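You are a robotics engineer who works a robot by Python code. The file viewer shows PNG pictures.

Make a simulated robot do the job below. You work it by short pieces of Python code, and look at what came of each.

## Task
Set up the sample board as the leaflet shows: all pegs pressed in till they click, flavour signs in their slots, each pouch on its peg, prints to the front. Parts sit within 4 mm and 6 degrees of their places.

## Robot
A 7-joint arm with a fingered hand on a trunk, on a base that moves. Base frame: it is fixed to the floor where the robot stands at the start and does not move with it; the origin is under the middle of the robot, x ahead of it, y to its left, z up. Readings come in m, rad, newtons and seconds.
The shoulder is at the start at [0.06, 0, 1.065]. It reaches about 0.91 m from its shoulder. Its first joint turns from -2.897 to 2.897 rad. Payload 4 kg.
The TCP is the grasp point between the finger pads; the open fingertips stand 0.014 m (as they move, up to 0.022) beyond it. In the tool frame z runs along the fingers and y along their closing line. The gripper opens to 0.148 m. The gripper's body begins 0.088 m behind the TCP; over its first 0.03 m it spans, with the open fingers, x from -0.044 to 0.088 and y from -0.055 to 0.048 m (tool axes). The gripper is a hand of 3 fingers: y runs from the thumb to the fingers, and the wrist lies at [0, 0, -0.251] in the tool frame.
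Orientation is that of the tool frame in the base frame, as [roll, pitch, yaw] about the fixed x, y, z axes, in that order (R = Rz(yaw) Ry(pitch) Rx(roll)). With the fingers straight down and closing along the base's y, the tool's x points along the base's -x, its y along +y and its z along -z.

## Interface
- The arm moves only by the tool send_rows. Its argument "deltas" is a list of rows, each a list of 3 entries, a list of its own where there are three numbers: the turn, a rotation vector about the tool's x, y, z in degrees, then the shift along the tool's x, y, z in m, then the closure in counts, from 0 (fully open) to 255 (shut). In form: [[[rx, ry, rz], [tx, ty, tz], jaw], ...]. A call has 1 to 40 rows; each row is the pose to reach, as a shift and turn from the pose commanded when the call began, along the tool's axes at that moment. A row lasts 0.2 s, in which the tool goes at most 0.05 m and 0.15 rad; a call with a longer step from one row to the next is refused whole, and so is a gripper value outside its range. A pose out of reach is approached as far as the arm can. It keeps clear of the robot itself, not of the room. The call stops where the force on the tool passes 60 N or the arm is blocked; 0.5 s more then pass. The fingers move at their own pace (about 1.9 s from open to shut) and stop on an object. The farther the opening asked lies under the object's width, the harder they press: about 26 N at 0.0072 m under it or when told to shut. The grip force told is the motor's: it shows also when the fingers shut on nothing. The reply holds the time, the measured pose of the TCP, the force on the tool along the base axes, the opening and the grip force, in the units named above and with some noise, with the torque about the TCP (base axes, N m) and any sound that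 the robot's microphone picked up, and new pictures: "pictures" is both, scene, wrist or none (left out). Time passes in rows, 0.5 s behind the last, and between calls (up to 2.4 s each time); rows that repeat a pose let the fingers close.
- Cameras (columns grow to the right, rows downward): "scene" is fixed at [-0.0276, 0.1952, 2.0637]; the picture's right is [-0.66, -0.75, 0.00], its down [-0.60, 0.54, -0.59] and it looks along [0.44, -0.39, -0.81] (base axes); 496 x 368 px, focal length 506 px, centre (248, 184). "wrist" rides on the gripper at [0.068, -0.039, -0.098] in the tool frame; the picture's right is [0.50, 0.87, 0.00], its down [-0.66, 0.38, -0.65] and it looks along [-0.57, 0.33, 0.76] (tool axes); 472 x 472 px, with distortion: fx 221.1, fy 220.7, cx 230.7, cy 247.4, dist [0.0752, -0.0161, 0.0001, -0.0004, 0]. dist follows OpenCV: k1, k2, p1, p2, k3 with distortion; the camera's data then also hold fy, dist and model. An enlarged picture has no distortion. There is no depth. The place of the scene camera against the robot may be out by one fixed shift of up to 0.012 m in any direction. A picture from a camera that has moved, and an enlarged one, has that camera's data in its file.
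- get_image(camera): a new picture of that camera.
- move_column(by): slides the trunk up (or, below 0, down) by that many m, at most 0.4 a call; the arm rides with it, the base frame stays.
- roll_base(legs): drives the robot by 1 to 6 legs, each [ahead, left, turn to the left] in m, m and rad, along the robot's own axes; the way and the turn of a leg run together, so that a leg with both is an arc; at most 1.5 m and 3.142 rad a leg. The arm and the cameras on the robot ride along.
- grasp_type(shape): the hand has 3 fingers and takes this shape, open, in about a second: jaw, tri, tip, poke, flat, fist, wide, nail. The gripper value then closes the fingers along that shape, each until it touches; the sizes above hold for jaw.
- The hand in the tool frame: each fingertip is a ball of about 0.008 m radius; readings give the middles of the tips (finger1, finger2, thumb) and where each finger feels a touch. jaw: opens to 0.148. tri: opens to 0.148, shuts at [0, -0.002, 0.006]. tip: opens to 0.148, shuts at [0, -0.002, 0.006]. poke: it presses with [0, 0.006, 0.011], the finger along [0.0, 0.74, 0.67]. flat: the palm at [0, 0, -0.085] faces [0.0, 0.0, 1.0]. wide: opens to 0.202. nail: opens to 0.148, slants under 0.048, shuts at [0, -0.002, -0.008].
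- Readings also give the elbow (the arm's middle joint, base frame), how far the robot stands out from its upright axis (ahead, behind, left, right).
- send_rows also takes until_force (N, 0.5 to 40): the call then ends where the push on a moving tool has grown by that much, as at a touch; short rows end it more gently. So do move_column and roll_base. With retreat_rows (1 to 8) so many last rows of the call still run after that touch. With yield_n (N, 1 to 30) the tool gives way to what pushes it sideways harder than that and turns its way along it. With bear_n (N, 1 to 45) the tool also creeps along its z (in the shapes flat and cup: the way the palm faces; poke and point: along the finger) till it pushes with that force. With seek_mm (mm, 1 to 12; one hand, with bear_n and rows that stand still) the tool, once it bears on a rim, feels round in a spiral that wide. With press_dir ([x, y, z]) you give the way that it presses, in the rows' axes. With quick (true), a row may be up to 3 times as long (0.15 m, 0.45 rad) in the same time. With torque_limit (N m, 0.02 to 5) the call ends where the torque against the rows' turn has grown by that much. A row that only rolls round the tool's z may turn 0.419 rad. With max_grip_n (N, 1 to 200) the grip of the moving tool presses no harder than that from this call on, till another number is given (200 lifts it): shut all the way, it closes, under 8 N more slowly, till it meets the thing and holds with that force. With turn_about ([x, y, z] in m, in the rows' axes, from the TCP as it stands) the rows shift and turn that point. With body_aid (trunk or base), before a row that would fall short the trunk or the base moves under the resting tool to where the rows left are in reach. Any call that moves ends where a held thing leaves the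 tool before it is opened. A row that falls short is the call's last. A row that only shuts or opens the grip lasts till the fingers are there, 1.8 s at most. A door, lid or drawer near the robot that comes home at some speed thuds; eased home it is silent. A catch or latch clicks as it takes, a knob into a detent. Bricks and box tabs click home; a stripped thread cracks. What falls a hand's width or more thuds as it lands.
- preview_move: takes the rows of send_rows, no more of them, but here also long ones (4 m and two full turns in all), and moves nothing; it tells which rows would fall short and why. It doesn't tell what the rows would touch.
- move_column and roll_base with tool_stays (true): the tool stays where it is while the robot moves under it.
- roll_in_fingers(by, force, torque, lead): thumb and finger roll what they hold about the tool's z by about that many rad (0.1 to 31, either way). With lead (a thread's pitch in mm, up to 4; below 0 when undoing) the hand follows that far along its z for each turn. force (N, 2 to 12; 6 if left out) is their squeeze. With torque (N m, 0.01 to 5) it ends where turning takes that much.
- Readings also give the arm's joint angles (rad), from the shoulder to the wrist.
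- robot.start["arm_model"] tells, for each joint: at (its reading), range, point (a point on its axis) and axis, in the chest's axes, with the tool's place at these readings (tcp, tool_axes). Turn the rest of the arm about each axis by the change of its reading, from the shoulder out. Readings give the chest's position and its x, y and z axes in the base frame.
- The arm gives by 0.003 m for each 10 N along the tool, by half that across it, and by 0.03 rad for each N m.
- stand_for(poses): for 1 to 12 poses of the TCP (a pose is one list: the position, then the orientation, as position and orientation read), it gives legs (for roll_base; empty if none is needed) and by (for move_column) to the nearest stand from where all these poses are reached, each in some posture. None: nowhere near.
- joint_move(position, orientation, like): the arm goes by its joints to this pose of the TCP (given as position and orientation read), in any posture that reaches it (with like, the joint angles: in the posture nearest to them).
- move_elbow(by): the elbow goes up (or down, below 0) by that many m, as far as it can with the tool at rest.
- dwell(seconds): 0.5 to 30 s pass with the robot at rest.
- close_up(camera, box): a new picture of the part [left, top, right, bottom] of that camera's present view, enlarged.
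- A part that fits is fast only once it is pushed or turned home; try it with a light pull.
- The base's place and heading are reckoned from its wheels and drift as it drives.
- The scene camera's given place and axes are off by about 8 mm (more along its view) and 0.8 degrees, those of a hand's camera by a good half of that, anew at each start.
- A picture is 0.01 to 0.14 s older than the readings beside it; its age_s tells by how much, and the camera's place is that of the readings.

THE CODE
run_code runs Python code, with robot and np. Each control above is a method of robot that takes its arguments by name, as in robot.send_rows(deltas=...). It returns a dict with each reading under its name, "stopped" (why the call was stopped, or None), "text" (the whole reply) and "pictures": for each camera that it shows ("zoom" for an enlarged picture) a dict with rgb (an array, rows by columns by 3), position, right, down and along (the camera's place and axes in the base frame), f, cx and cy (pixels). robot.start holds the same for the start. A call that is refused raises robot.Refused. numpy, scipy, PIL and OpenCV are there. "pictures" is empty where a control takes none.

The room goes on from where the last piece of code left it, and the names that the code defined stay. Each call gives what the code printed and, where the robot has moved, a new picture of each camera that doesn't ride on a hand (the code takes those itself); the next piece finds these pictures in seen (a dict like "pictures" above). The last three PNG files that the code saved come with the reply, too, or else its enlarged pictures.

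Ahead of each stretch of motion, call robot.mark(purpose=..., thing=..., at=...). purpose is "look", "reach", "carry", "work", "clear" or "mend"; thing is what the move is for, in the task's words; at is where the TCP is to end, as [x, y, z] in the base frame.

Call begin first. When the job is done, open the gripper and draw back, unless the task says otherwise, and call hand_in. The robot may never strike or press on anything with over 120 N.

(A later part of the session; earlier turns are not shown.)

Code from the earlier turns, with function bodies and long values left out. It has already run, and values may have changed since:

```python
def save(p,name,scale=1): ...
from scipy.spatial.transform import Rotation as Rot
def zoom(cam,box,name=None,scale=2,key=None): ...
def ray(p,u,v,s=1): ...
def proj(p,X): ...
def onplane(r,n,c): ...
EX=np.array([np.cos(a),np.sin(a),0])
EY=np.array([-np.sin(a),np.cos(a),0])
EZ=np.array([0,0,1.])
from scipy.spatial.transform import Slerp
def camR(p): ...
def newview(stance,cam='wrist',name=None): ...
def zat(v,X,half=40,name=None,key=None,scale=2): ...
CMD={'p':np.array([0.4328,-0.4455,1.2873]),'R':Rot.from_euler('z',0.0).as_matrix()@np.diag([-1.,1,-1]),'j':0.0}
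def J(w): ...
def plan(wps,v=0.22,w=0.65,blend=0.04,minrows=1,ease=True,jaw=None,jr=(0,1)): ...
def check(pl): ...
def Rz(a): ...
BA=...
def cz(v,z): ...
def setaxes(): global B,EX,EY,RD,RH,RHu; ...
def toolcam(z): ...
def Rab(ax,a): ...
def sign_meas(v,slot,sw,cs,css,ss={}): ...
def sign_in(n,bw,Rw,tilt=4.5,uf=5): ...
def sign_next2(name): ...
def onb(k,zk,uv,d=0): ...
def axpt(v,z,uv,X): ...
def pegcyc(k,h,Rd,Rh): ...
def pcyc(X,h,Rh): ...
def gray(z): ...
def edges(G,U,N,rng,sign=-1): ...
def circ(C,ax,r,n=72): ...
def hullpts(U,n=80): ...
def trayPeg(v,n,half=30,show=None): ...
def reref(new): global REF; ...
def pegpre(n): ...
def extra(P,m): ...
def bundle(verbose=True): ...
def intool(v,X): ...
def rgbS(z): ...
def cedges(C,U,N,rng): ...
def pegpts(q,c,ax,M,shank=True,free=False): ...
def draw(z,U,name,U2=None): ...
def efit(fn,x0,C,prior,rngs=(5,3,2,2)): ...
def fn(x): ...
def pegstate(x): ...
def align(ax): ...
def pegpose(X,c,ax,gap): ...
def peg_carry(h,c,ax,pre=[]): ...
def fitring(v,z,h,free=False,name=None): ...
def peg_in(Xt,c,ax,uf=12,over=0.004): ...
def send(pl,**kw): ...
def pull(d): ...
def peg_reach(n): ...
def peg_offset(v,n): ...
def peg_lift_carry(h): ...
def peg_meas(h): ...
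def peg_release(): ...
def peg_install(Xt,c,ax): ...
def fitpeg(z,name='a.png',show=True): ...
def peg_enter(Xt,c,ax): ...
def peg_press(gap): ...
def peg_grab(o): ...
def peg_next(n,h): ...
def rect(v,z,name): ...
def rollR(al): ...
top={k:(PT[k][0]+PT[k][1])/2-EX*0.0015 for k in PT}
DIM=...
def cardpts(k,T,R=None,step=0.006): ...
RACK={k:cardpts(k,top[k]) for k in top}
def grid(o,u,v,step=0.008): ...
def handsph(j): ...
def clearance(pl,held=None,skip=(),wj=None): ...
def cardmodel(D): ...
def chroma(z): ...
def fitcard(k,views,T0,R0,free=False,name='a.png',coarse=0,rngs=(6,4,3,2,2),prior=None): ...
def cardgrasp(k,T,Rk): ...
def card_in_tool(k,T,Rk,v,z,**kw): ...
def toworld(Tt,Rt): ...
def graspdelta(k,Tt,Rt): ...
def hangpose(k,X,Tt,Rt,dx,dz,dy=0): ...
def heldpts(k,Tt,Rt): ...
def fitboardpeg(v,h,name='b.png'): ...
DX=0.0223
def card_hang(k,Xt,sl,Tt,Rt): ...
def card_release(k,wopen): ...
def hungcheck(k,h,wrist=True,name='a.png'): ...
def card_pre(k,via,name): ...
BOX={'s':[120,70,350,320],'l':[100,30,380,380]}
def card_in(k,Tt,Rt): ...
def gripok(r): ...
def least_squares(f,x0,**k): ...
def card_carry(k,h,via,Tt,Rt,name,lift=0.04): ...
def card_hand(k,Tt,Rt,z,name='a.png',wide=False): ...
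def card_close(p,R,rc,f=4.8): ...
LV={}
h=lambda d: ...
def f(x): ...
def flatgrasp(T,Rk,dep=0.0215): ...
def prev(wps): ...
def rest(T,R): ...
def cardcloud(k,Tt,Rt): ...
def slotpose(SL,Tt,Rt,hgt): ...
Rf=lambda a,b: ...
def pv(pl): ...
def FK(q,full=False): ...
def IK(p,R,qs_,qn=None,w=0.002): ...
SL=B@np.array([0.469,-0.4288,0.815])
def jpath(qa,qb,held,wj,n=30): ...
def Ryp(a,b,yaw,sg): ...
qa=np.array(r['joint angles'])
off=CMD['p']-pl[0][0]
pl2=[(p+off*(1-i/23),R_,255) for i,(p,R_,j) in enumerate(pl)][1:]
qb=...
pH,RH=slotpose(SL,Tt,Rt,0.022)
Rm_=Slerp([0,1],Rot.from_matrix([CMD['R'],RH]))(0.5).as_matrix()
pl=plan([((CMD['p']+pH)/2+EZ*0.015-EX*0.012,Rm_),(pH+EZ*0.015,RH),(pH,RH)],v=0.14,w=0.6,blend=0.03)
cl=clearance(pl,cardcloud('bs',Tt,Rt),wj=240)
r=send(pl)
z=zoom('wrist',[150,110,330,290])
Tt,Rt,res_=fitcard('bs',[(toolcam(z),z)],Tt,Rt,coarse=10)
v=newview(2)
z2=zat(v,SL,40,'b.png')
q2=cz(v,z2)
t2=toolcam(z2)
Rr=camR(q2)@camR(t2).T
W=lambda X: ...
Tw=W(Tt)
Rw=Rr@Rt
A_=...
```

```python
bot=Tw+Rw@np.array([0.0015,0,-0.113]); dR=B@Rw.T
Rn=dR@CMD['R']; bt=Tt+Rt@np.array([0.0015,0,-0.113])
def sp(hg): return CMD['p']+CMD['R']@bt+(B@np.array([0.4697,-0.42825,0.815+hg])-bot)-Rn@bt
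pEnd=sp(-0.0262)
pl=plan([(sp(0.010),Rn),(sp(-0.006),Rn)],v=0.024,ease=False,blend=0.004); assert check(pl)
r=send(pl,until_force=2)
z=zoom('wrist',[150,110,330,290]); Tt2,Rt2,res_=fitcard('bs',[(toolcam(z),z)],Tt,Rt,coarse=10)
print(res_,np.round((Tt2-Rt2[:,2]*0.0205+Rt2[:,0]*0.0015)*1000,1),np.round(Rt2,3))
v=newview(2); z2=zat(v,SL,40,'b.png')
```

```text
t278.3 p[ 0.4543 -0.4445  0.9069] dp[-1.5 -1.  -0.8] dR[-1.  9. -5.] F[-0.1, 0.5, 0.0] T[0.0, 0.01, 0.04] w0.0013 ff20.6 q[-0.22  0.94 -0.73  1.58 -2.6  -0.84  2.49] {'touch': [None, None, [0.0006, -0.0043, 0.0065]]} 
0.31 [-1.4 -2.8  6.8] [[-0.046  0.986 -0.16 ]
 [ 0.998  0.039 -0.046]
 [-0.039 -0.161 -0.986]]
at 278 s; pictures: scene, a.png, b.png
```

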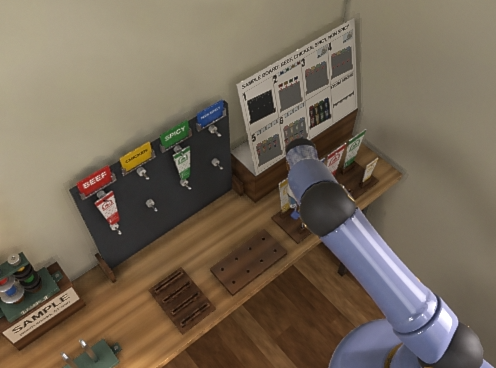

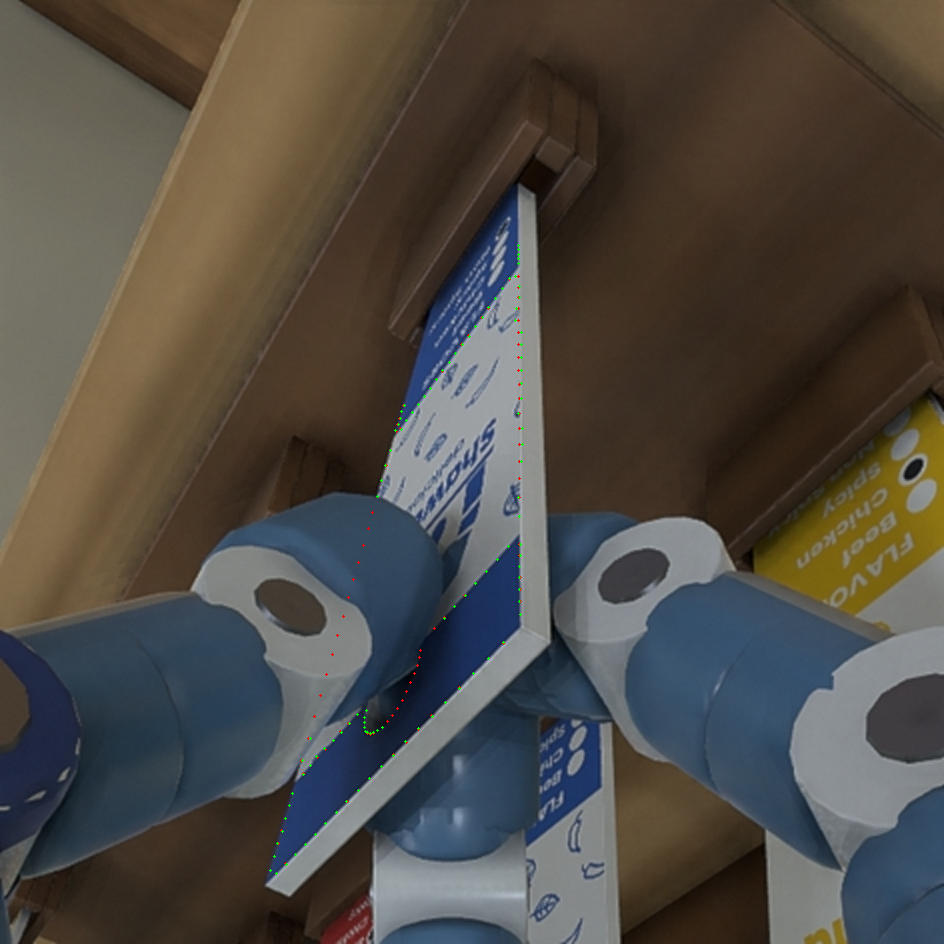

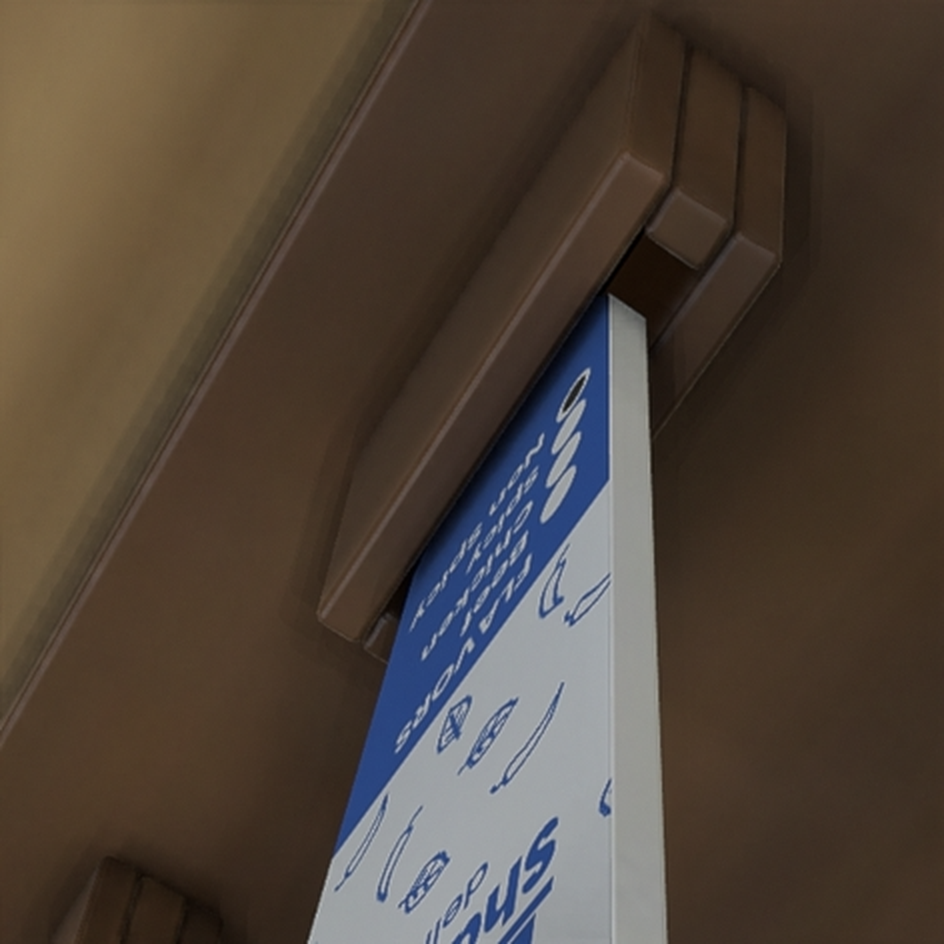

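```python
R=CMD['R'].copy(); pE=CMD['p']-EZ*0.0203
pl=plan([(pE+EZ*0.006,R),(pE-EX*0.0012,R)],v=0.024,ease=False,blend=0.003); assert check(pl)
r=send(pl,until_force=2)
z=zoom('wrist',[150,110,330,290]); Tt2,Rt2,res_=fitcard('bs',[(toolcam(z),z)],Tt,Rt,coarse=10,name=None)
print(res_,np.round((Tt2-Rt2[:,2]*0.0205+Rt2[:,0]*0.0015)*1000,1),np.round(toworld(Tt2,Rt2)[0]@B,4))
p=CMD['p'].copy(); j=J(0.034); q=p-R[:,1]*0.0005
robot.mark(purpose='clear',thing='small blue pouch',at=list(map(float,q+EZ*0.04)))
pl=[(p,R,J(0.012)),(q,R,j),(q,R,j)]+[(q+EZ*d,R,j) for d in (0.008,0.024,0.04)]
r=send(pl)
v=newview(2); T0=B@np.array([0.4645,-0.4283,0.9012]); z=zat(v,T0-EZ*0.03,70); T,Rk,res_=fitcard('bs',[(cz(v,z),z)],T0,Rab(EY,-0.039)@B,coarse=24)
print(res_,np.round(T@B,4),np.round(np.degrees(Rot.from_matrix(B.T@Rk).as_rotvec()),1))
```

```text
t280.1 p[ 0.4556 -0.4435  0.8862] dp[ 1.   0.2 -0.7] dR[-2.  7. -4.] F[0.0, 0.1, 0.0] T[-0.03, -0.03, 0.02] w0.0014 ff19.8 q[-0.26  1.02 -0.81  1.58 -2.46 -0.85  2.41] {'touch': [None, None, [-0.0001, -0.0046, 0.0059]]} STOP: stopped in row 5: the force on the tool changed by as much as was asked; the commanded pose now lies on the row's line, as far along as the tool got
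0.31 [-1.4 -2.8  6.6] [ 0.4667 -0.4286  0.9012]
t282.8 p[ 0.454  -0.4431  0.9288] dp[-0.1  0.6  1.9] dR[-2.  7. -4.] F[-0.6, 0.8, -0.1] T[-0.02, 0.05, 0.01] w0.0332 ff0.1 q[-0.3   0.96 -0.87  1.59 -2.49 -0.92  2.42] {} 
0.34 [ 0.4636 -0.4235  0.9086] [-1.6 -3.3  0.3]
at 283 s; pictures: scene, a.png
```

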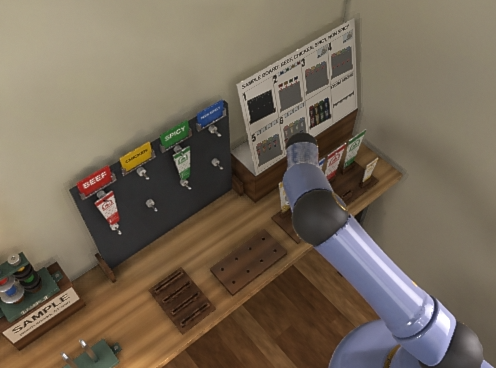

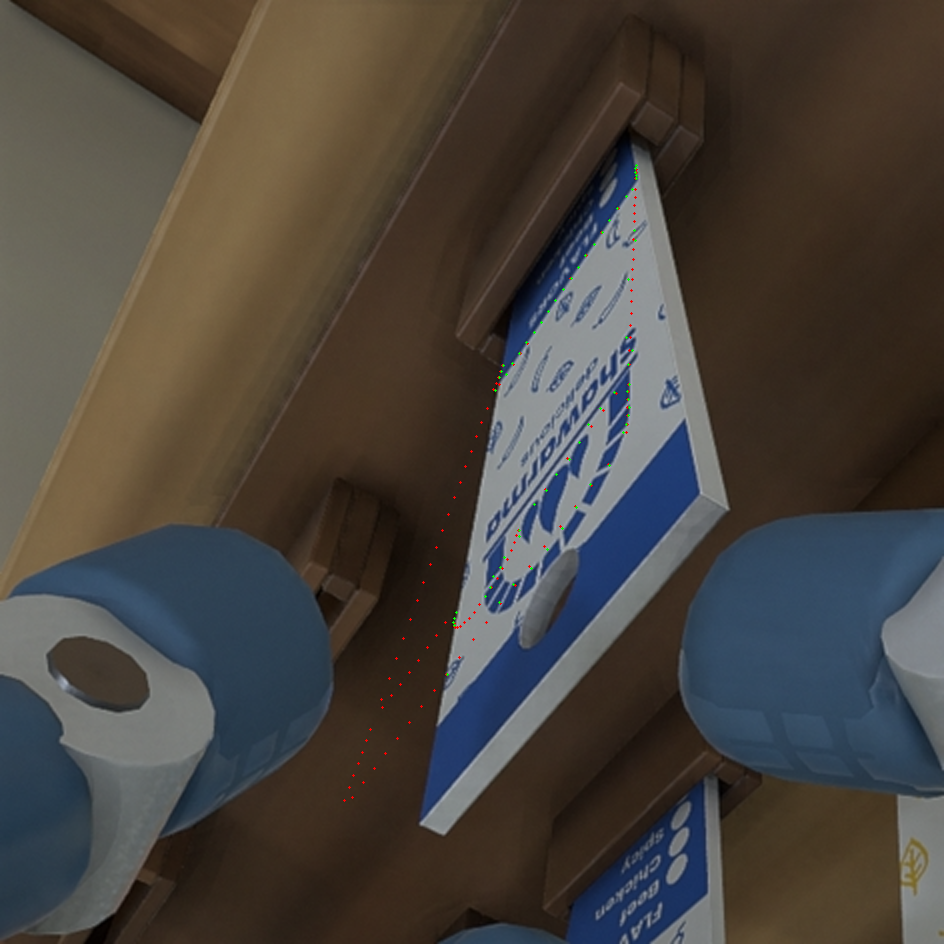

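```python
T0=B@np.array([0.4745,-0.4283,0.9012]); T,Rk,res_=fitcard('bs',[(cz(v,z),z)],T0,Rab(EY,0.06)@B,coarse=30)
print(res_,np.round(T@B,4),np.round(np.degrees(Rot.from_matrix(B.T@Rk).as_rotvec()),1))
EP=np.array([0.5,np.sqrt(3)/2,0]); EU=np.array([np.sqrt(3)/2,-0.5,0]); E3=np.array([0,0,1.])
TH=np.radians(20); ZB=0.0058; DIM['s']['d0']=0.031; DIM['l']['d0']=0.052
def cardgrasp(k,T,Rk):
    D=DIM[k[1]]; n,u,w=Rk.T; hh=D['w']/2-D['t']*D['d0']
    R=np.c_[w*np.cos(TH)+n*np.sin(TH),-u,n*np.cos(TH)-w*np.sin(TH)]@np.c_[EU,EP,E3].T
    rc=(hh+0.0075)/(np.sqrt(3)/2); c=T-w*D['d0']+n*0.0016
    return c-R@(EU*rc/2+E3*ZB),R,rc
gp,gR,rc=cardgrasp('bs',T,Rk); print(gp@B,rc,np.round(gR,3))
print(BOX)
```

```text
0.45 [ 0.4736 -0.4273  0.9012] [-0.1  3.2  0.4]
[ 0.4617 -0.4275  0.8575] 0.032561533914048486 [[ 0.325 -0.224  0.919]
 [-0.509 -0.86  -0.03 ]
 [ 0.797 -0.458 -0.394]]
{'s': [120, 70, 350, 320], 'l': [100, 30, 380, 380]}
at 283 s; pictures: a.png
```

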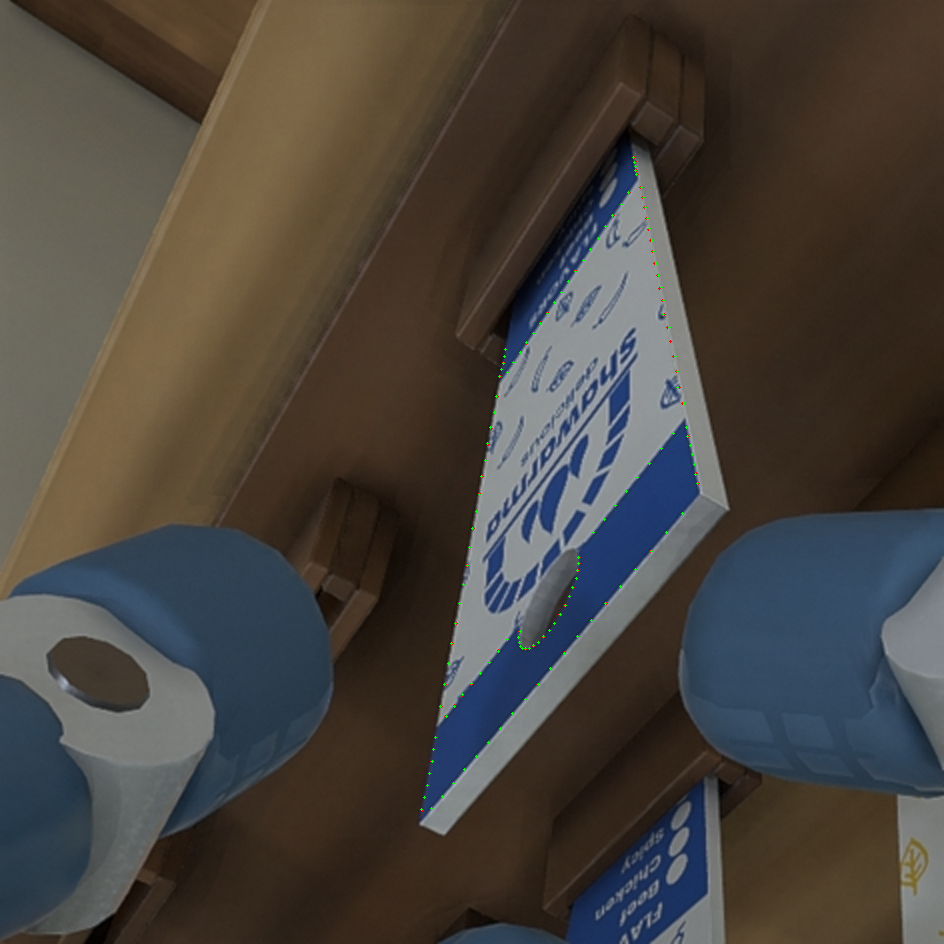

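```python
top['bs']=T+Rk[:,0]*0.0016; CARD={'bs':(T.copy(),Rk.copy())}; RACK['bs']=cardpts('bs',top['bs'],Rk)
wo=2*(rc+0.006)-0.016; pre=gp-Rk[:,0]*0.045
R0_=CMD['R'].copy(); S_=Slerp([0,1],Rot.from_matrix([R0_,gR])); print(np.degrees(Rot.from_matrix(R0_.T@gR).as_rotvec()))
Tt_,Rt_=gR.T@(T-gp),gR.T@Rk
pU,RU=hangpose('bs',BA['P']['U4'],Tt_,Rt_,DX,0)
for zM in (0.95,0.99):
    pl=plan([(CMD['p']-EX*0.03+EZ*0.02,S_(0.15).as_matrix()),(np.array([0.375,-0.45,zM-0.01]),S_(0.6).as_matrix()),(pre-EX*0.012+EZ*0.02,gR),(pre,gR)],v=0.18,w=0.68,blend=0.04,jaw=J(wo),jr=(0.3,1))
    print(len(pl),clearance(pl),pv(pl+[(gp,gR,150),(gp+EZ*0.05,gR,150),(np.array([0.5,-0.35,1.02]),RU,150),(pU,RU,150)]))
```

```text
[-34.2827  76.2777 109.3486]
21 {'rack bs': 9.9} every row is in reach
21 {'rack bs': 9.9} every row is in reach
at 283 s; pictures: scene
```

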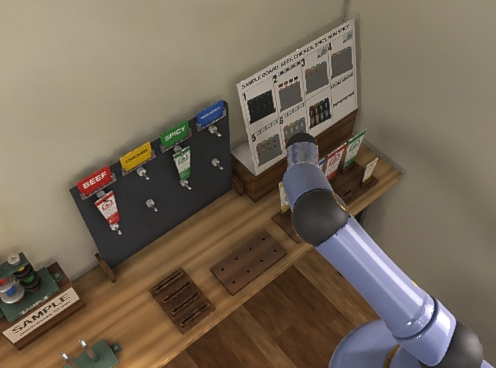

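```python
zM=0.95
pl=plan([(CMD['p']-EX*0.03+EZ*0.02,S_(0.15).as_matrix()),(np.array([0.375,-0.45,zM-0.01]),S_(0.6).as_matrix()),(pre-EX*0.012+EZ*0.02,gR),(pre,gR)],v=0.18,w=0.68,blend=0.04,jaw=J(wo),jr=(0.3,1))
robot.mark(purpose='reach',thing='small blue pouch',at=list(map(float,gp))); r=send(pl); print(r['fingertips'])
v=newview(2); z=zat(v,T-EZ*0.037,100); Tt,Rt,res_=card_in_tool('bs',T,Rk,v,z,coarse=24); print('res',res_); graspdelta('bs',Tt,Rt)
save(v['pic'],'w.png',2)
for k in ['yl','bl']:
    z=zat(v,top[k]-EZ*0.065,150); LV.setdefault(k,[]).append((cz(v,z),z))
```

```text
t287.5 p[ 0.4005 -0.4436  0.8594] dp[ 0.4 -0.2 -0.6] dR[ 2. -0. -1.] F[0.0, 0.4, -0.6] T[-0.01, 0.01, 0.02] w0.0595 ff0.1 q[ 0.49  1.09 -0.18  2.34 -0.56 -1.49  2.08] {} 
[[0.0332, 0.0187, 0.0056], [-0.0342, 0.0187, 0.0061], [-0.0001, -0.0378, 0.0054]]
res 0.32
grasp in tool [14.3 -7.7 42. ] [-0.1  0.1  0.1]
at 287 s; pictures: scene, a.png, w.png
```

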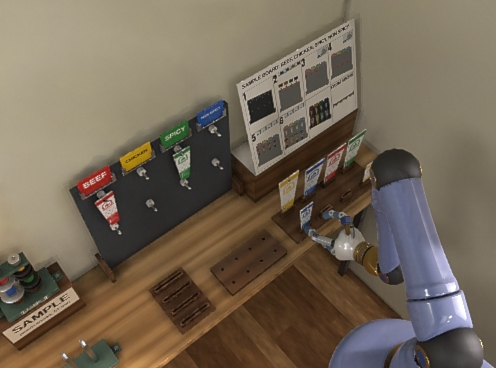

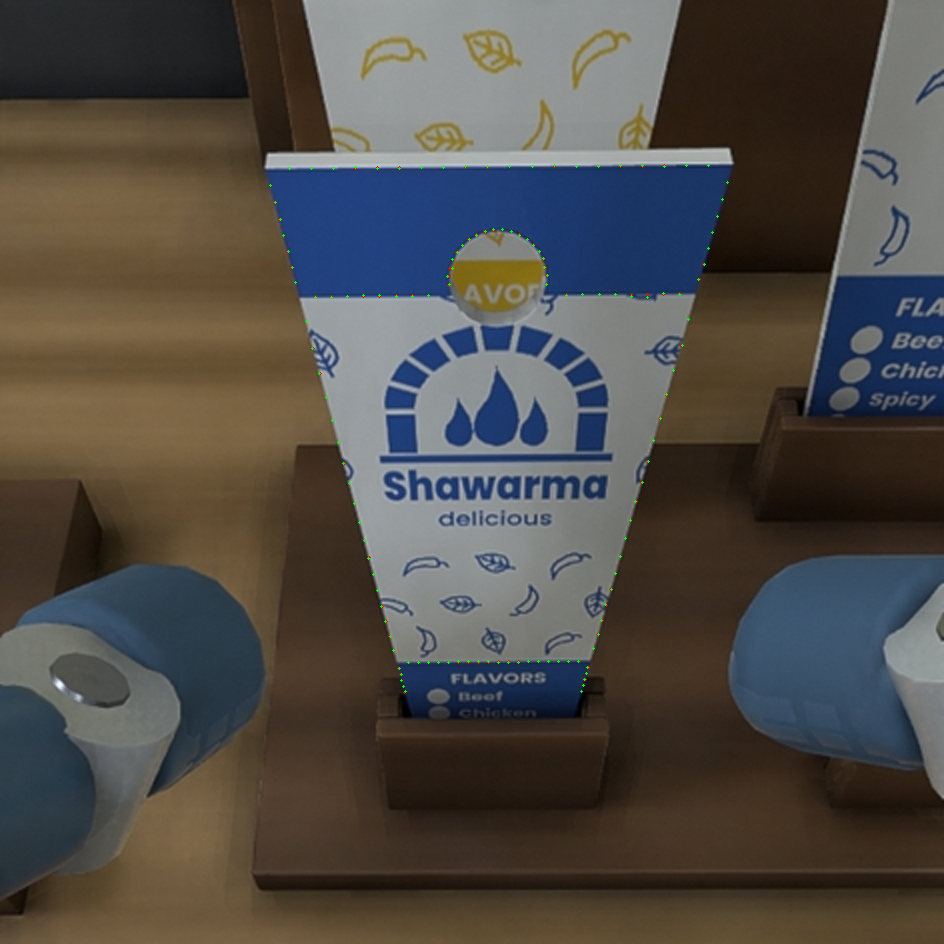

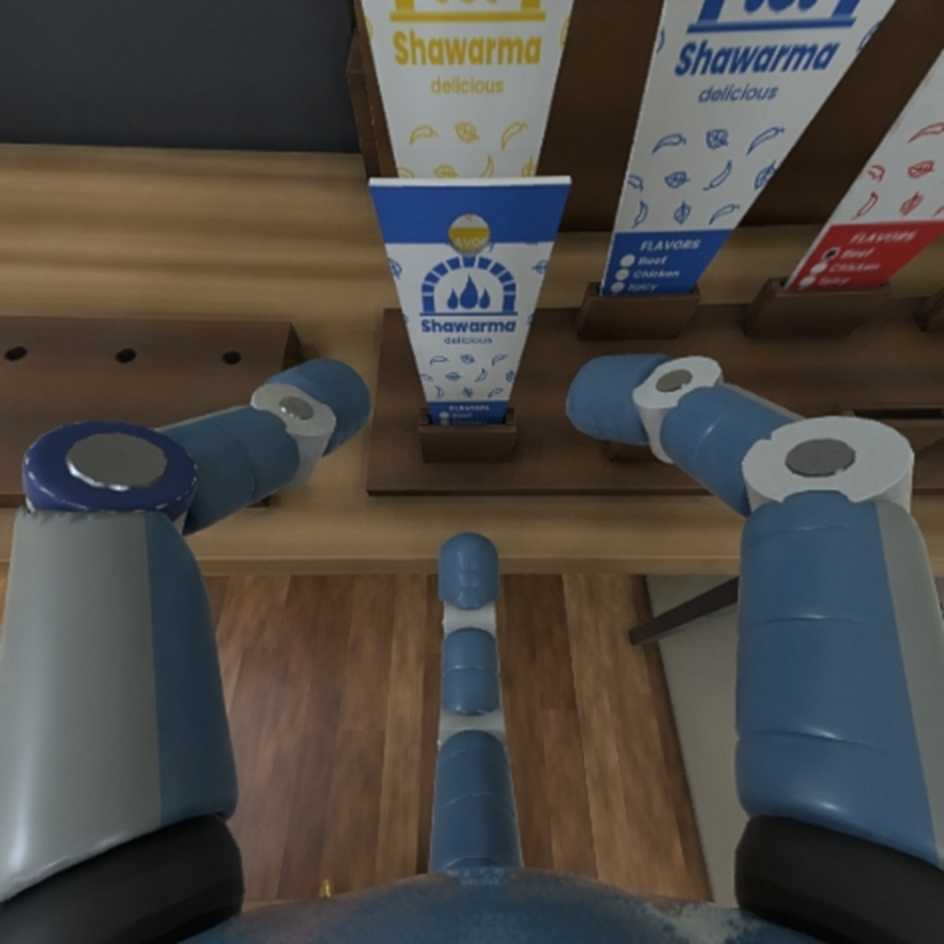

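```python
BOX['s']=[141,110,321,290]
def pinchinfo(k,Tt,Rt,r):
    F=np.array(r['fingertips']); o=(F-Tt)@Rt; o[:,0]-=0.0016
    print('tips in card (n,u,w) mm: f1',np.round(o[0]*1000,1),'thumb',np.round(o[2]*1000,1),'f2',np.round(o[1]*1000,1))
    if r.get('touch'): print('touch',[None if t is None else np.round(((np.array(t)-Tt)@Rt-[0.0016,0,0])*1000,1).tolist() for t in r['touch']])
def card_app(k,Tt,Rt):
    Tw,Rw=toworld(Tt,Rt); gp,gR,rc=cardgrasp(k,Tw,Rw)
    pl=plan([(gp-Rw[:,0]*0.028,gR),(gp,gR)],v=0.025,ease=False,blend=0.008); print(clearance(pl)); assert check(pl)
    r=send(pl,until_force=3); assert not r['stopped'] and not r.get('touch')
    z=zoom('wrist',BOX[k[1]],key='wc'); Tt,Rt=card_hand(k,gR.T@(Tw-gp),gR.T@Rw,z); pinchinfo(k,Tt,Rt,r); return Tt,Rt
Tt,Rt=card_app('bs',Tt,Rt)
```

```text
{'table': 23.5, 'holders': 3.7, 'rackbase': 21.0, 'tablefront': 23.4, 'rack bs': 1.7}
t289.9 p[ 0.4443 -0.4461  0.8574] dp[-0.8 -0.6 -0.6] dR[ 2.  3. -5.] F[0.4, -0.4, 0.4] T[0.04, 0.01, -0.01] w0.0595 ff0.1 q[ 0.45  1.08 -0.14  2.23 -0.49 -1.37  2.13] {} 
top [ 39.2 -22.5  -6.1] 0.47 match 0.99
grasp in tool [ 0.4 -0.   0.1] [ 0.3 -0.3 -0.1]
tips in card (n,u,w) mm: f1 [  0.4 -32.7 -28.2] thumb [  0.5  32.9 -28.7] f2 [-18.7   1.1 -83.3]
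at 290 s; pictures: scene, a.png
```

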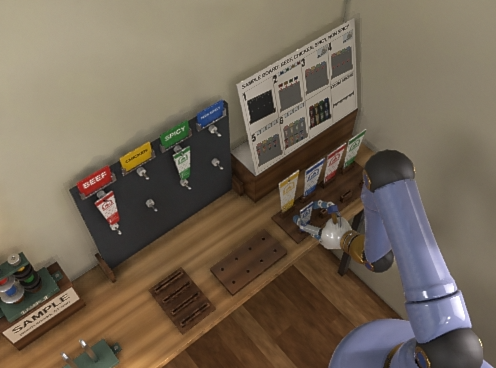

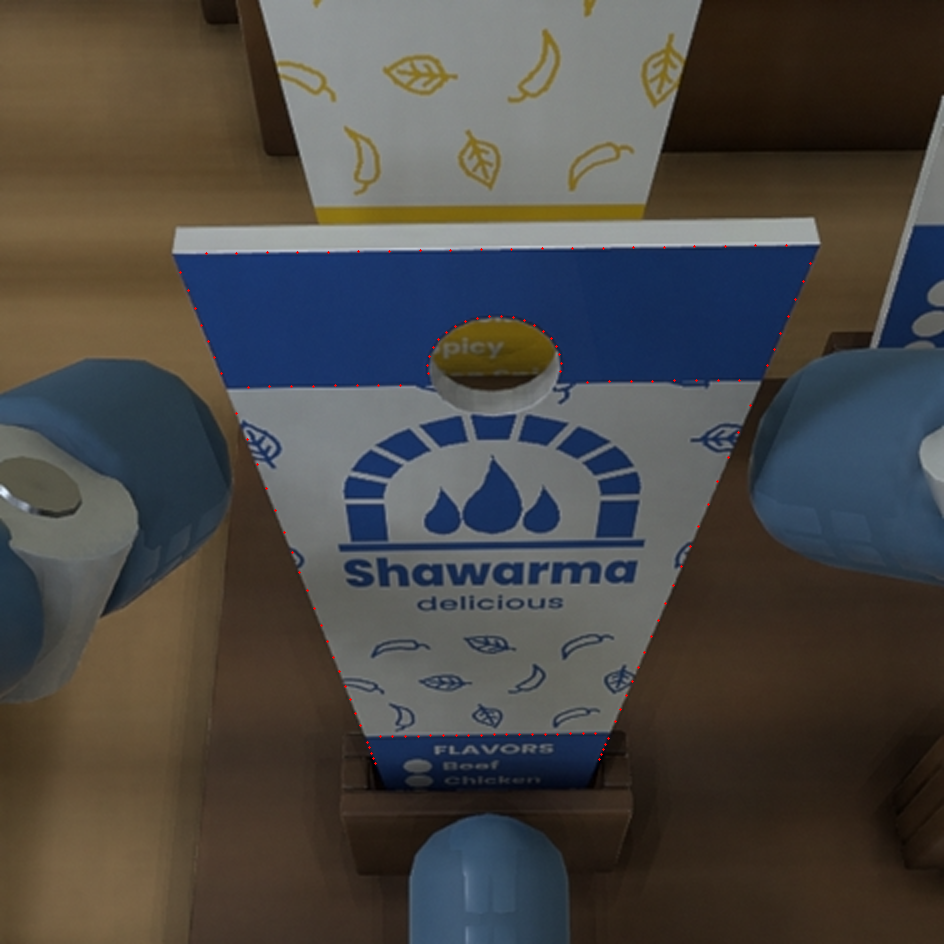

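```python
def card_close(k,Tt,Rt,f=3):
    p,R,rc=cardgrasp(k,Tt,Rt); n=Rt[:,0]; p=p+n*0.0003; assert np.linalg.norm(p)<0.004
    g=CMD['p']+CMD['R']@p; Rg=CMD['R'].copy(); wc=2*rc-0.016
    r=send([(g,Rg,J(wc+0.005)),(g,Rg,J(wc-0.010)),(g,Rg,J(wc-0.010))],max_grip_n=f)
    z=zoom('wrist',BOX[k[1]],key='wc'); T2,R2=card_hand(k,Tt-p,Rt,z); pinchinfo(k,T2,R2,r); return r,T2,R2
r,Tt,Rt=card_close('bs',Tt,Rt)
```

```text
t291.6 p[ 0.4441 -0.446   0.8574] dp[-1.4 -0.2 -0.7] dR[ 3.  1. -4.] F[0.2, 0.3, 0.4] T[0.0, 0.03, 0.02] w0.0435 ff3.3 q[ 0.45  1.08 -0.14  2.23 -0.49 -1.37  2.13] {'mean force': [-0.03, 0.3, 0.23], 'touch': [[0.0232, 0.0125, 0.0049], None, [0.0032, -0.0231, 0.0052]]} 
top [ 38.7 -20.7  -8.7] 0.45 match 0.99
grasp in tool [-0.   1.4 -0.9] [0.5 2.  0.3]
tips in card (n,u,w) mm: f1 [  0.9 -23.4 -32.9] thumb [ -0.1  26.1 -32.8] f2 [-15.9   2.4 -68.3]
touch [[0.1, -21.0, -32.9], None, [0.0, 19.8, -32.7]]
at 292 s; pictures: scene, a.png
```

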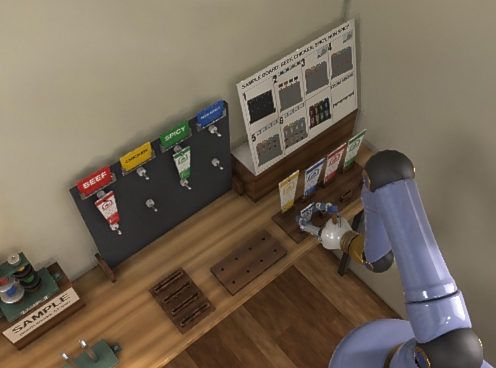

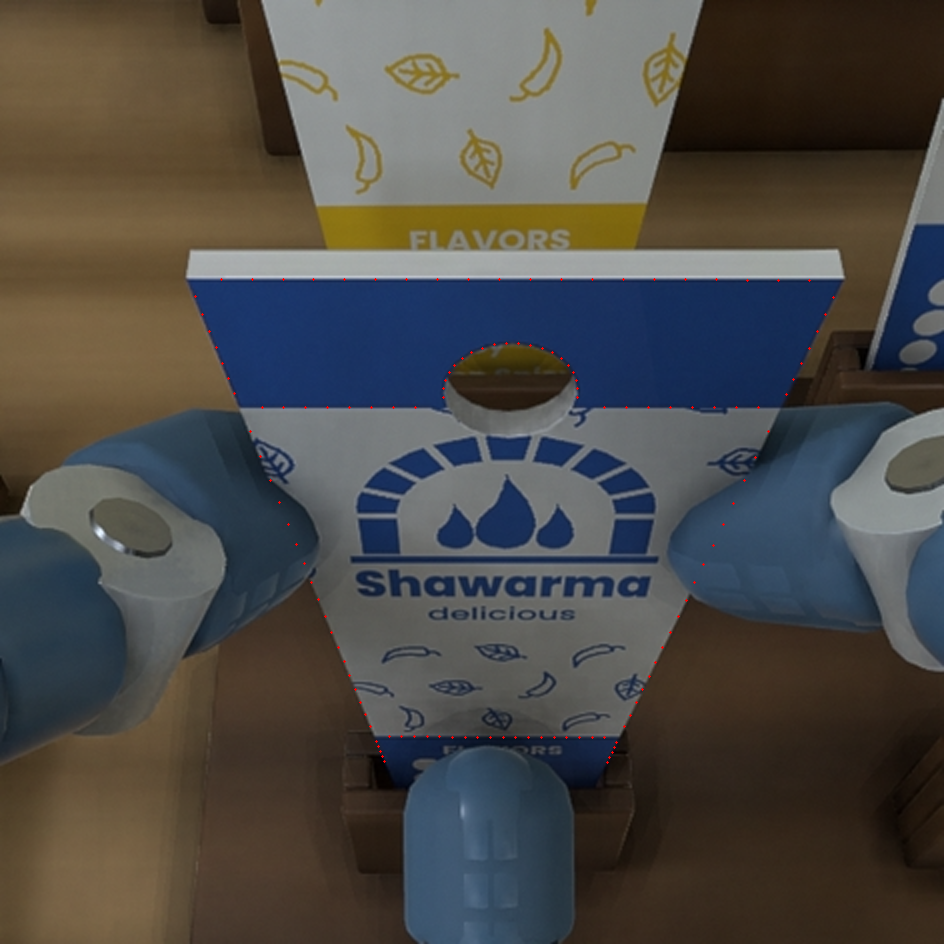

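```python
print(r['fingertips'])
r=send([(CMD['p'].copy(),CMD['R'].copy(),CMD['j'])]*2,max_grip_n=1.5); print(r['fingertips'])
z=zoom('wrist',BOX['s'],key='wc'); Tt,Rt=card_hand('bs',Tt,Rt,z); pinchinfo('bs',Tt,Rt,r)
```

```text
[[0.0247, 0.0144, 0.0056], [-0.0221, 0.0113, 0.0036], [0.0, -0.0285, 0.0052]]
t292.3 p[ 0.4445 -0.4458  0.8564] dp[-0.7 -0.  -1.5] dR[ 3.  1. -4.] F[0.1, 0.1, 0.6] T[0.02, -0.03, 0.01] w0.0424 ff1.1 q[ 0.45  1.08 -0.14  2.23 -0.5  -1.37  2.13] {'mean force': [0.02, 0.02, 0.58], 'touch': [[0.0233, 0.011, 0.0049], None, [0.0024, -0.0248, 0.0052]]} 
[[0.0251, 0.0142, 0.0052], [-0.0215, 0.0127, 0.0049], [0.0001, -0.0295, 0.006]]
top [ 39.3 -21.2  -7.6] 0.43 match 0.98
grasp in tool [ 0.5  1.1 -0.8] [0.4 0.5 0.1]
tips in card (n,u,w) mm: f1 [ -0.2 -23.6 -32.6] thumb [  0.6  26.7 -32.8] f2 [-14.5   0.9 -69.6]
touch [[-0.5, -20.0, -32.4], None, [-0.2, 21.5, -32.8]]
at 292 s; pictures: scene, a.png
```

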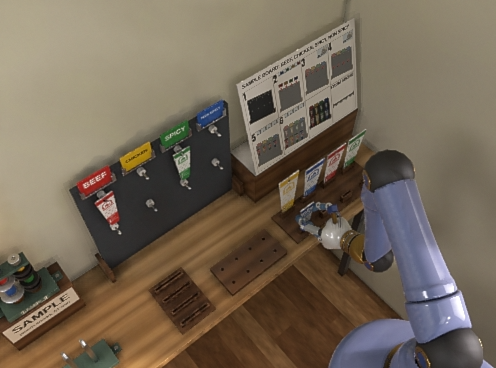

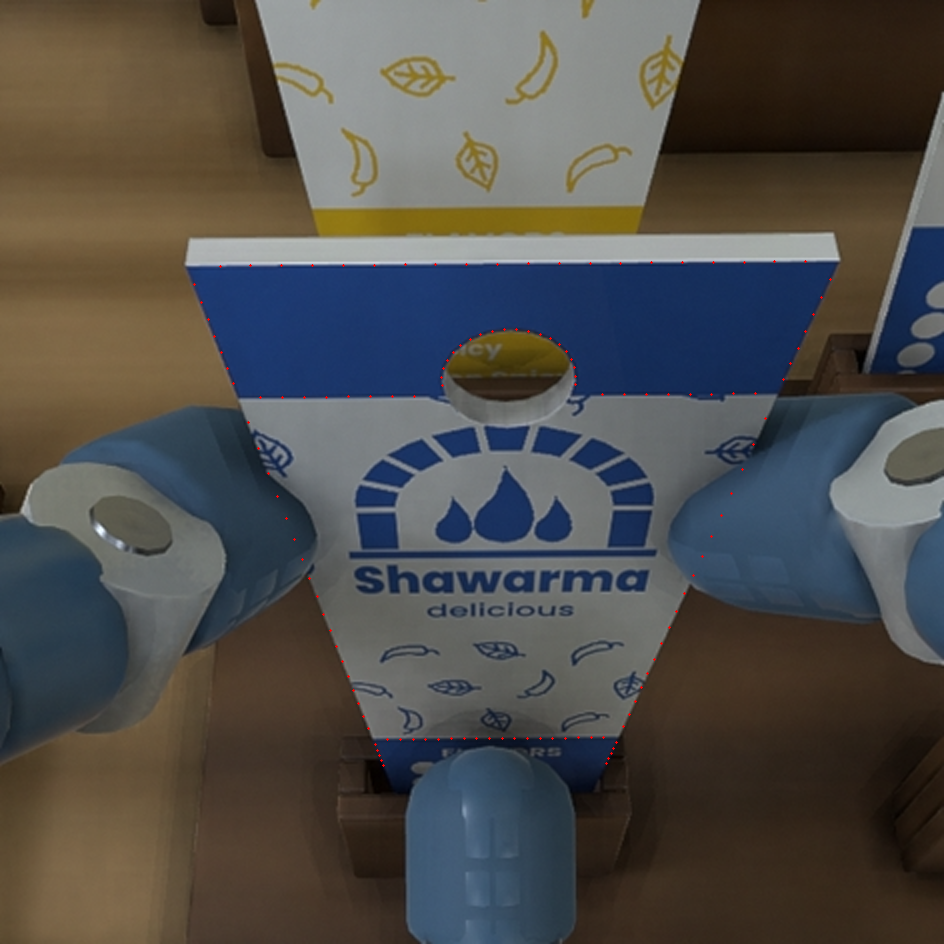

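```python
r=send([(CMD['p'].copy(),CMD['R'].copy(),J(0.0455))]*2,max_grip_n=2.5); print(r['fingertips'])
z=zoom('wrist',BOX['s'],key='wc'); Tt,Rt=card_hand('bs',Tt,Rt,z); pinchinfo('bs',Tt,Rt,r)
```

```text
t292.9 p[ 0.4445 -0.4459  0.8563] dp[-1.  -0.  -1.4] dR[ 0.  2. -6.] F[0.0, 0.9, 0.4] T[0.02, -0.05, 0.01] w0.0435 ff0.0 q[ 0.45  1.08 -0.14  2.23 -0.5  -1.37  2.13] {'mean force': [-0.03, 0.11, 0.79]} 
[[0.0264, 0.0154, 0.0062], [-0.0226, 0.0123, 0.0047], [-0.0007, -0.0298, 0.0061]]
top [ 39.7 -21.6  -6.9] 0.36 match 1.0
grasp in tool [ 0.8  0.7 -0.6] [-0.2  0.1  0.2]
tips in card (n,u,w) mm: f1 [  0.6 -25.4 -32.6] thumb [ -0.1  27.3 -33.5] f2 [-14.9   1.6 -70.6]
at 293 s; pictures: scene, a.png
```

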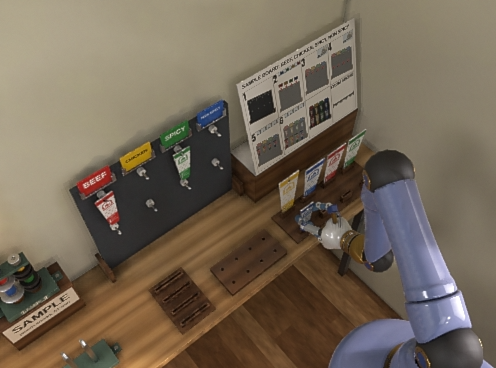

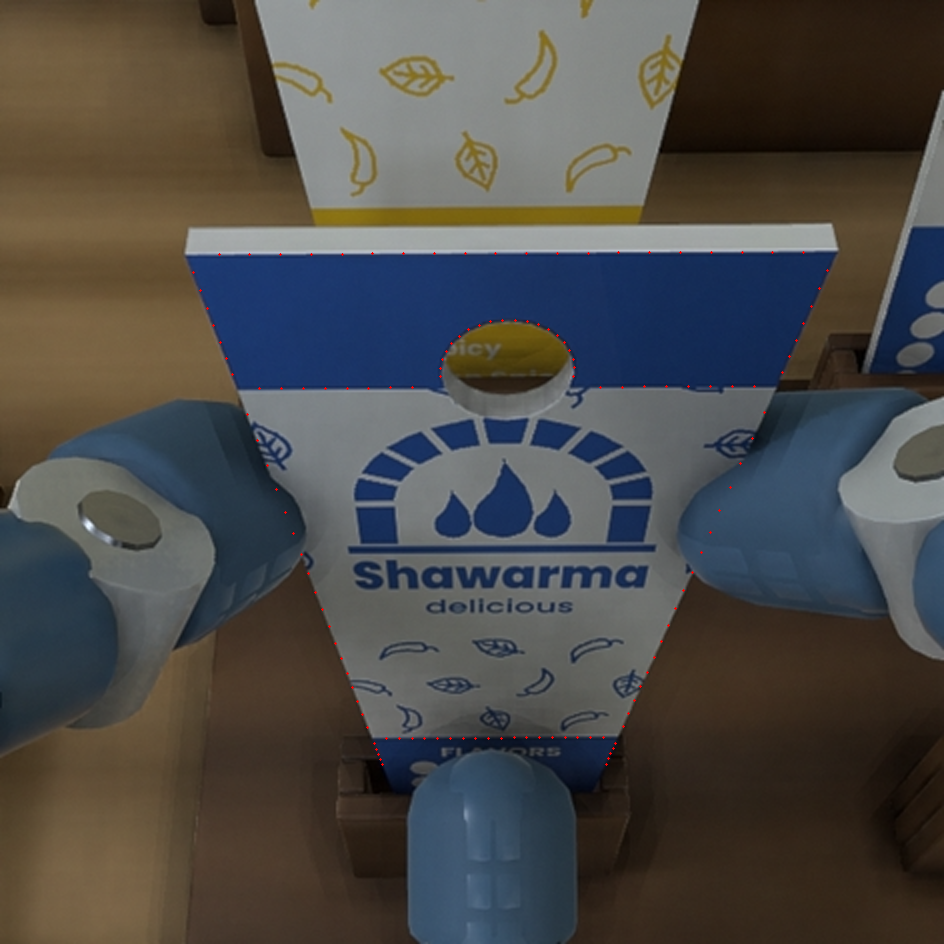

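```python
g=CMD['p'].copy(); R=CMD['R'].copy(); upv=R@Rt[:,2]
robot.mark(purpose='carry',thing='small blue pouch',at=list(map(float,hangpose('bs',BA['P']['U4'],Tt,Rt,DX,-0.003)[0])))
r=send([(g+upv*d,R,CMD['j']) for d in (0.002,0.006,0.010,0.012)]); print(r['fingertips'])
z=zoom('wrist',BOX['s'],key='wc'); T2,R2=card_hand('bs',Tt,Rt,z); pinchinfo('bs',T2,R2,r)
```

```text
t294.3 p[ 0.4461 -0.4456  0.8694] dp[-0.3  0.3 -0.1] dR[ 0.  2. -6.] F[-0.2, 0.0, 0.4] T[0.01, -0.01, 0.03] w0.0440 ff0.0 q[ 0.45  1.04 -0.14  2.26 -0.5  -1.35  2.14] {} 
[[0.0264, 0.0154, 0.0062], [-0.0221, 0.0138, 0.0051], [-0.0007, -0.0298, 0.0061]]
top [ 39.7 -21.9  -6.8] 0.58 match 0.99
grasp in tool [ 1.1  0.9 -0.4] [ 0.   0.2 -0.6]
tips in card (n,u,w) mm: f1 [  0.2 -25.3 -33.1] thumb [ -0.1  27.4 -33.4] f2 [-15.    0.7 -71.1]
at 294 s; pictures: scene, a.png
```

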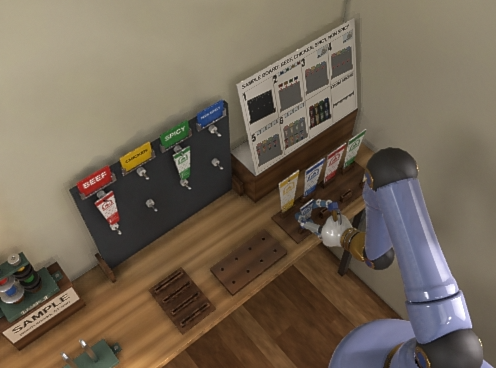

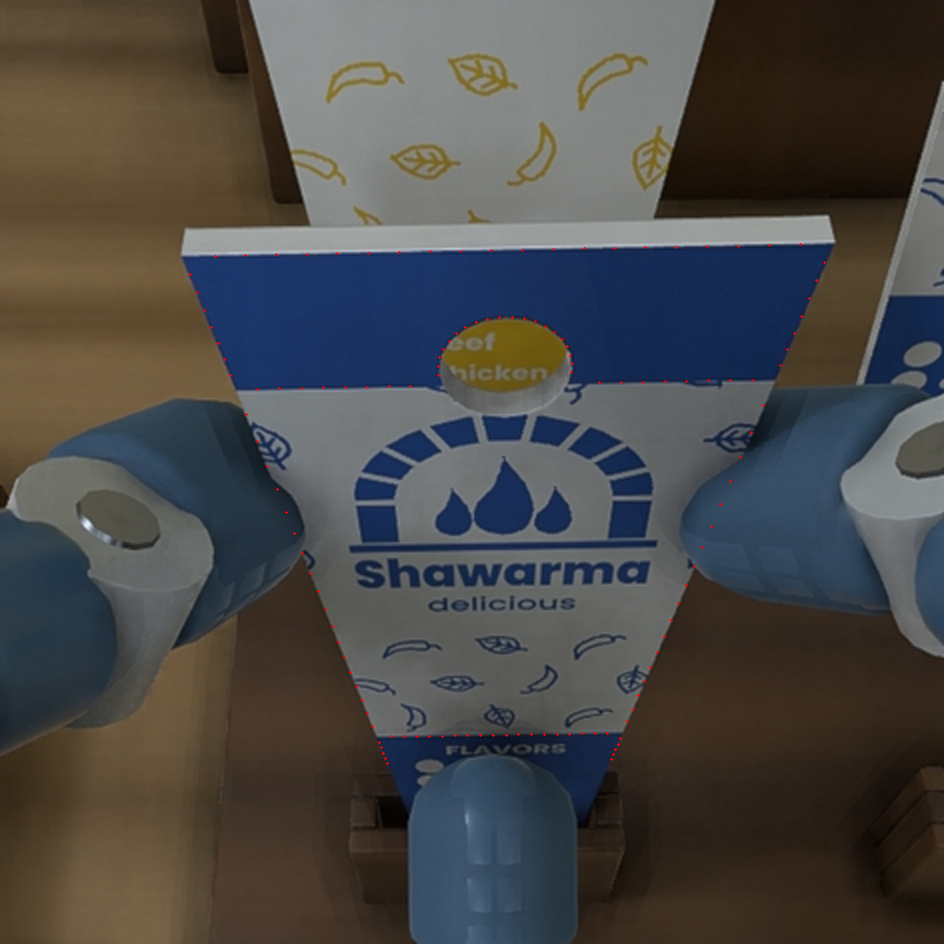

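```python
Tt,Rt=T2,R2
def card_carry(k,h,via,Tt,Rt,name,ups=(0.003,0.01,0.02,0.032),look=(0.055,-0.012,0),v=0.15):
    RACK.pop(k,None); pL,RL=hangpose(k,BA['P'][h],Tt,Rt,*look); upv=CMD['R']@Rt[:,2]; g=CMD['p'].copy(); R=CMD['R'].copy()
    pl0=[(g+upv*d,R,CMD['j']) for d in ups]; sv=dict(CMD); CMD['p']=pl0[-1][0]
    pl=plan([(g+upv*(ups[-1]+0.016),R)]+[(np.array(a),RL) for a in via]+[(pL-EX*0.035,RL),(pL,RL)],v=v,blend=0.04)
    cl=clearance(pl,heldpts(k,Tt,Rt)); CMD.update(sv); pl=pl0+pl; print(len(pl),cl)
    assert len(pl)<=40 and check(pl) and min(cl.values(),default=99)>2
    robot.mark(purpose='carry',thing=name,at=list(map(float,hangpose(k,BA['P'][h],Tt,Rt,DX,-0.003)[0])))
    r=send(pl); assert not r['stopped']
    v=newview(2); z=zoom('wrist',BOX[k[1]],key='wc'); Tt,Rt=card_hand(k,Tt,Rt,z); pinchinfo(k,Tt,Rt,r); Xt,sl=fitboardpeg(v,h); return Tt,Rt,Xt,sl
Tt,Rt,Xt,sl=card_carry('bs','U4',[(0.46,-0.41,0.97),(0.52,-0.335,1.03)],Tt,Rt,'small blue pouch',ups=(0.003,0.01,0.02))
```

```text
16 {'pegs': 16.6, 'holders': 7.7}
t298.0 p[ 0.6487 -0.3275  1.0544] dp[ 1.7  0.7 -0.3] dR[-3.  5. -1.] F[-0.5, -1.0, 1.0] T[0.01, -0.02, -0.02] w0.0442 ff0.0 q[ 0.11  0.68  0.    1.88 -0.12 -0.63  2.17] {} 
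top [ 39.9 -22.   -7.5] 0.36 match 1.0
grasp in tool [ 1.4  0.8 -0.6] [ 0.3  0.6 -0.7]
tips in card (n,u,w) mm: f1 [  0.4 -25.3 -33.5] thumb [  0.2  27.4 -33.7] f2 [-15.1   0.8 -71.4]
peg U4 [ 0.3 -1.2  0.6 10.4 -9.2] res 0.61 in tool [ 56.6 -30.8  43.7]
at 298 s; pictures: scene, a.png, b.png
```

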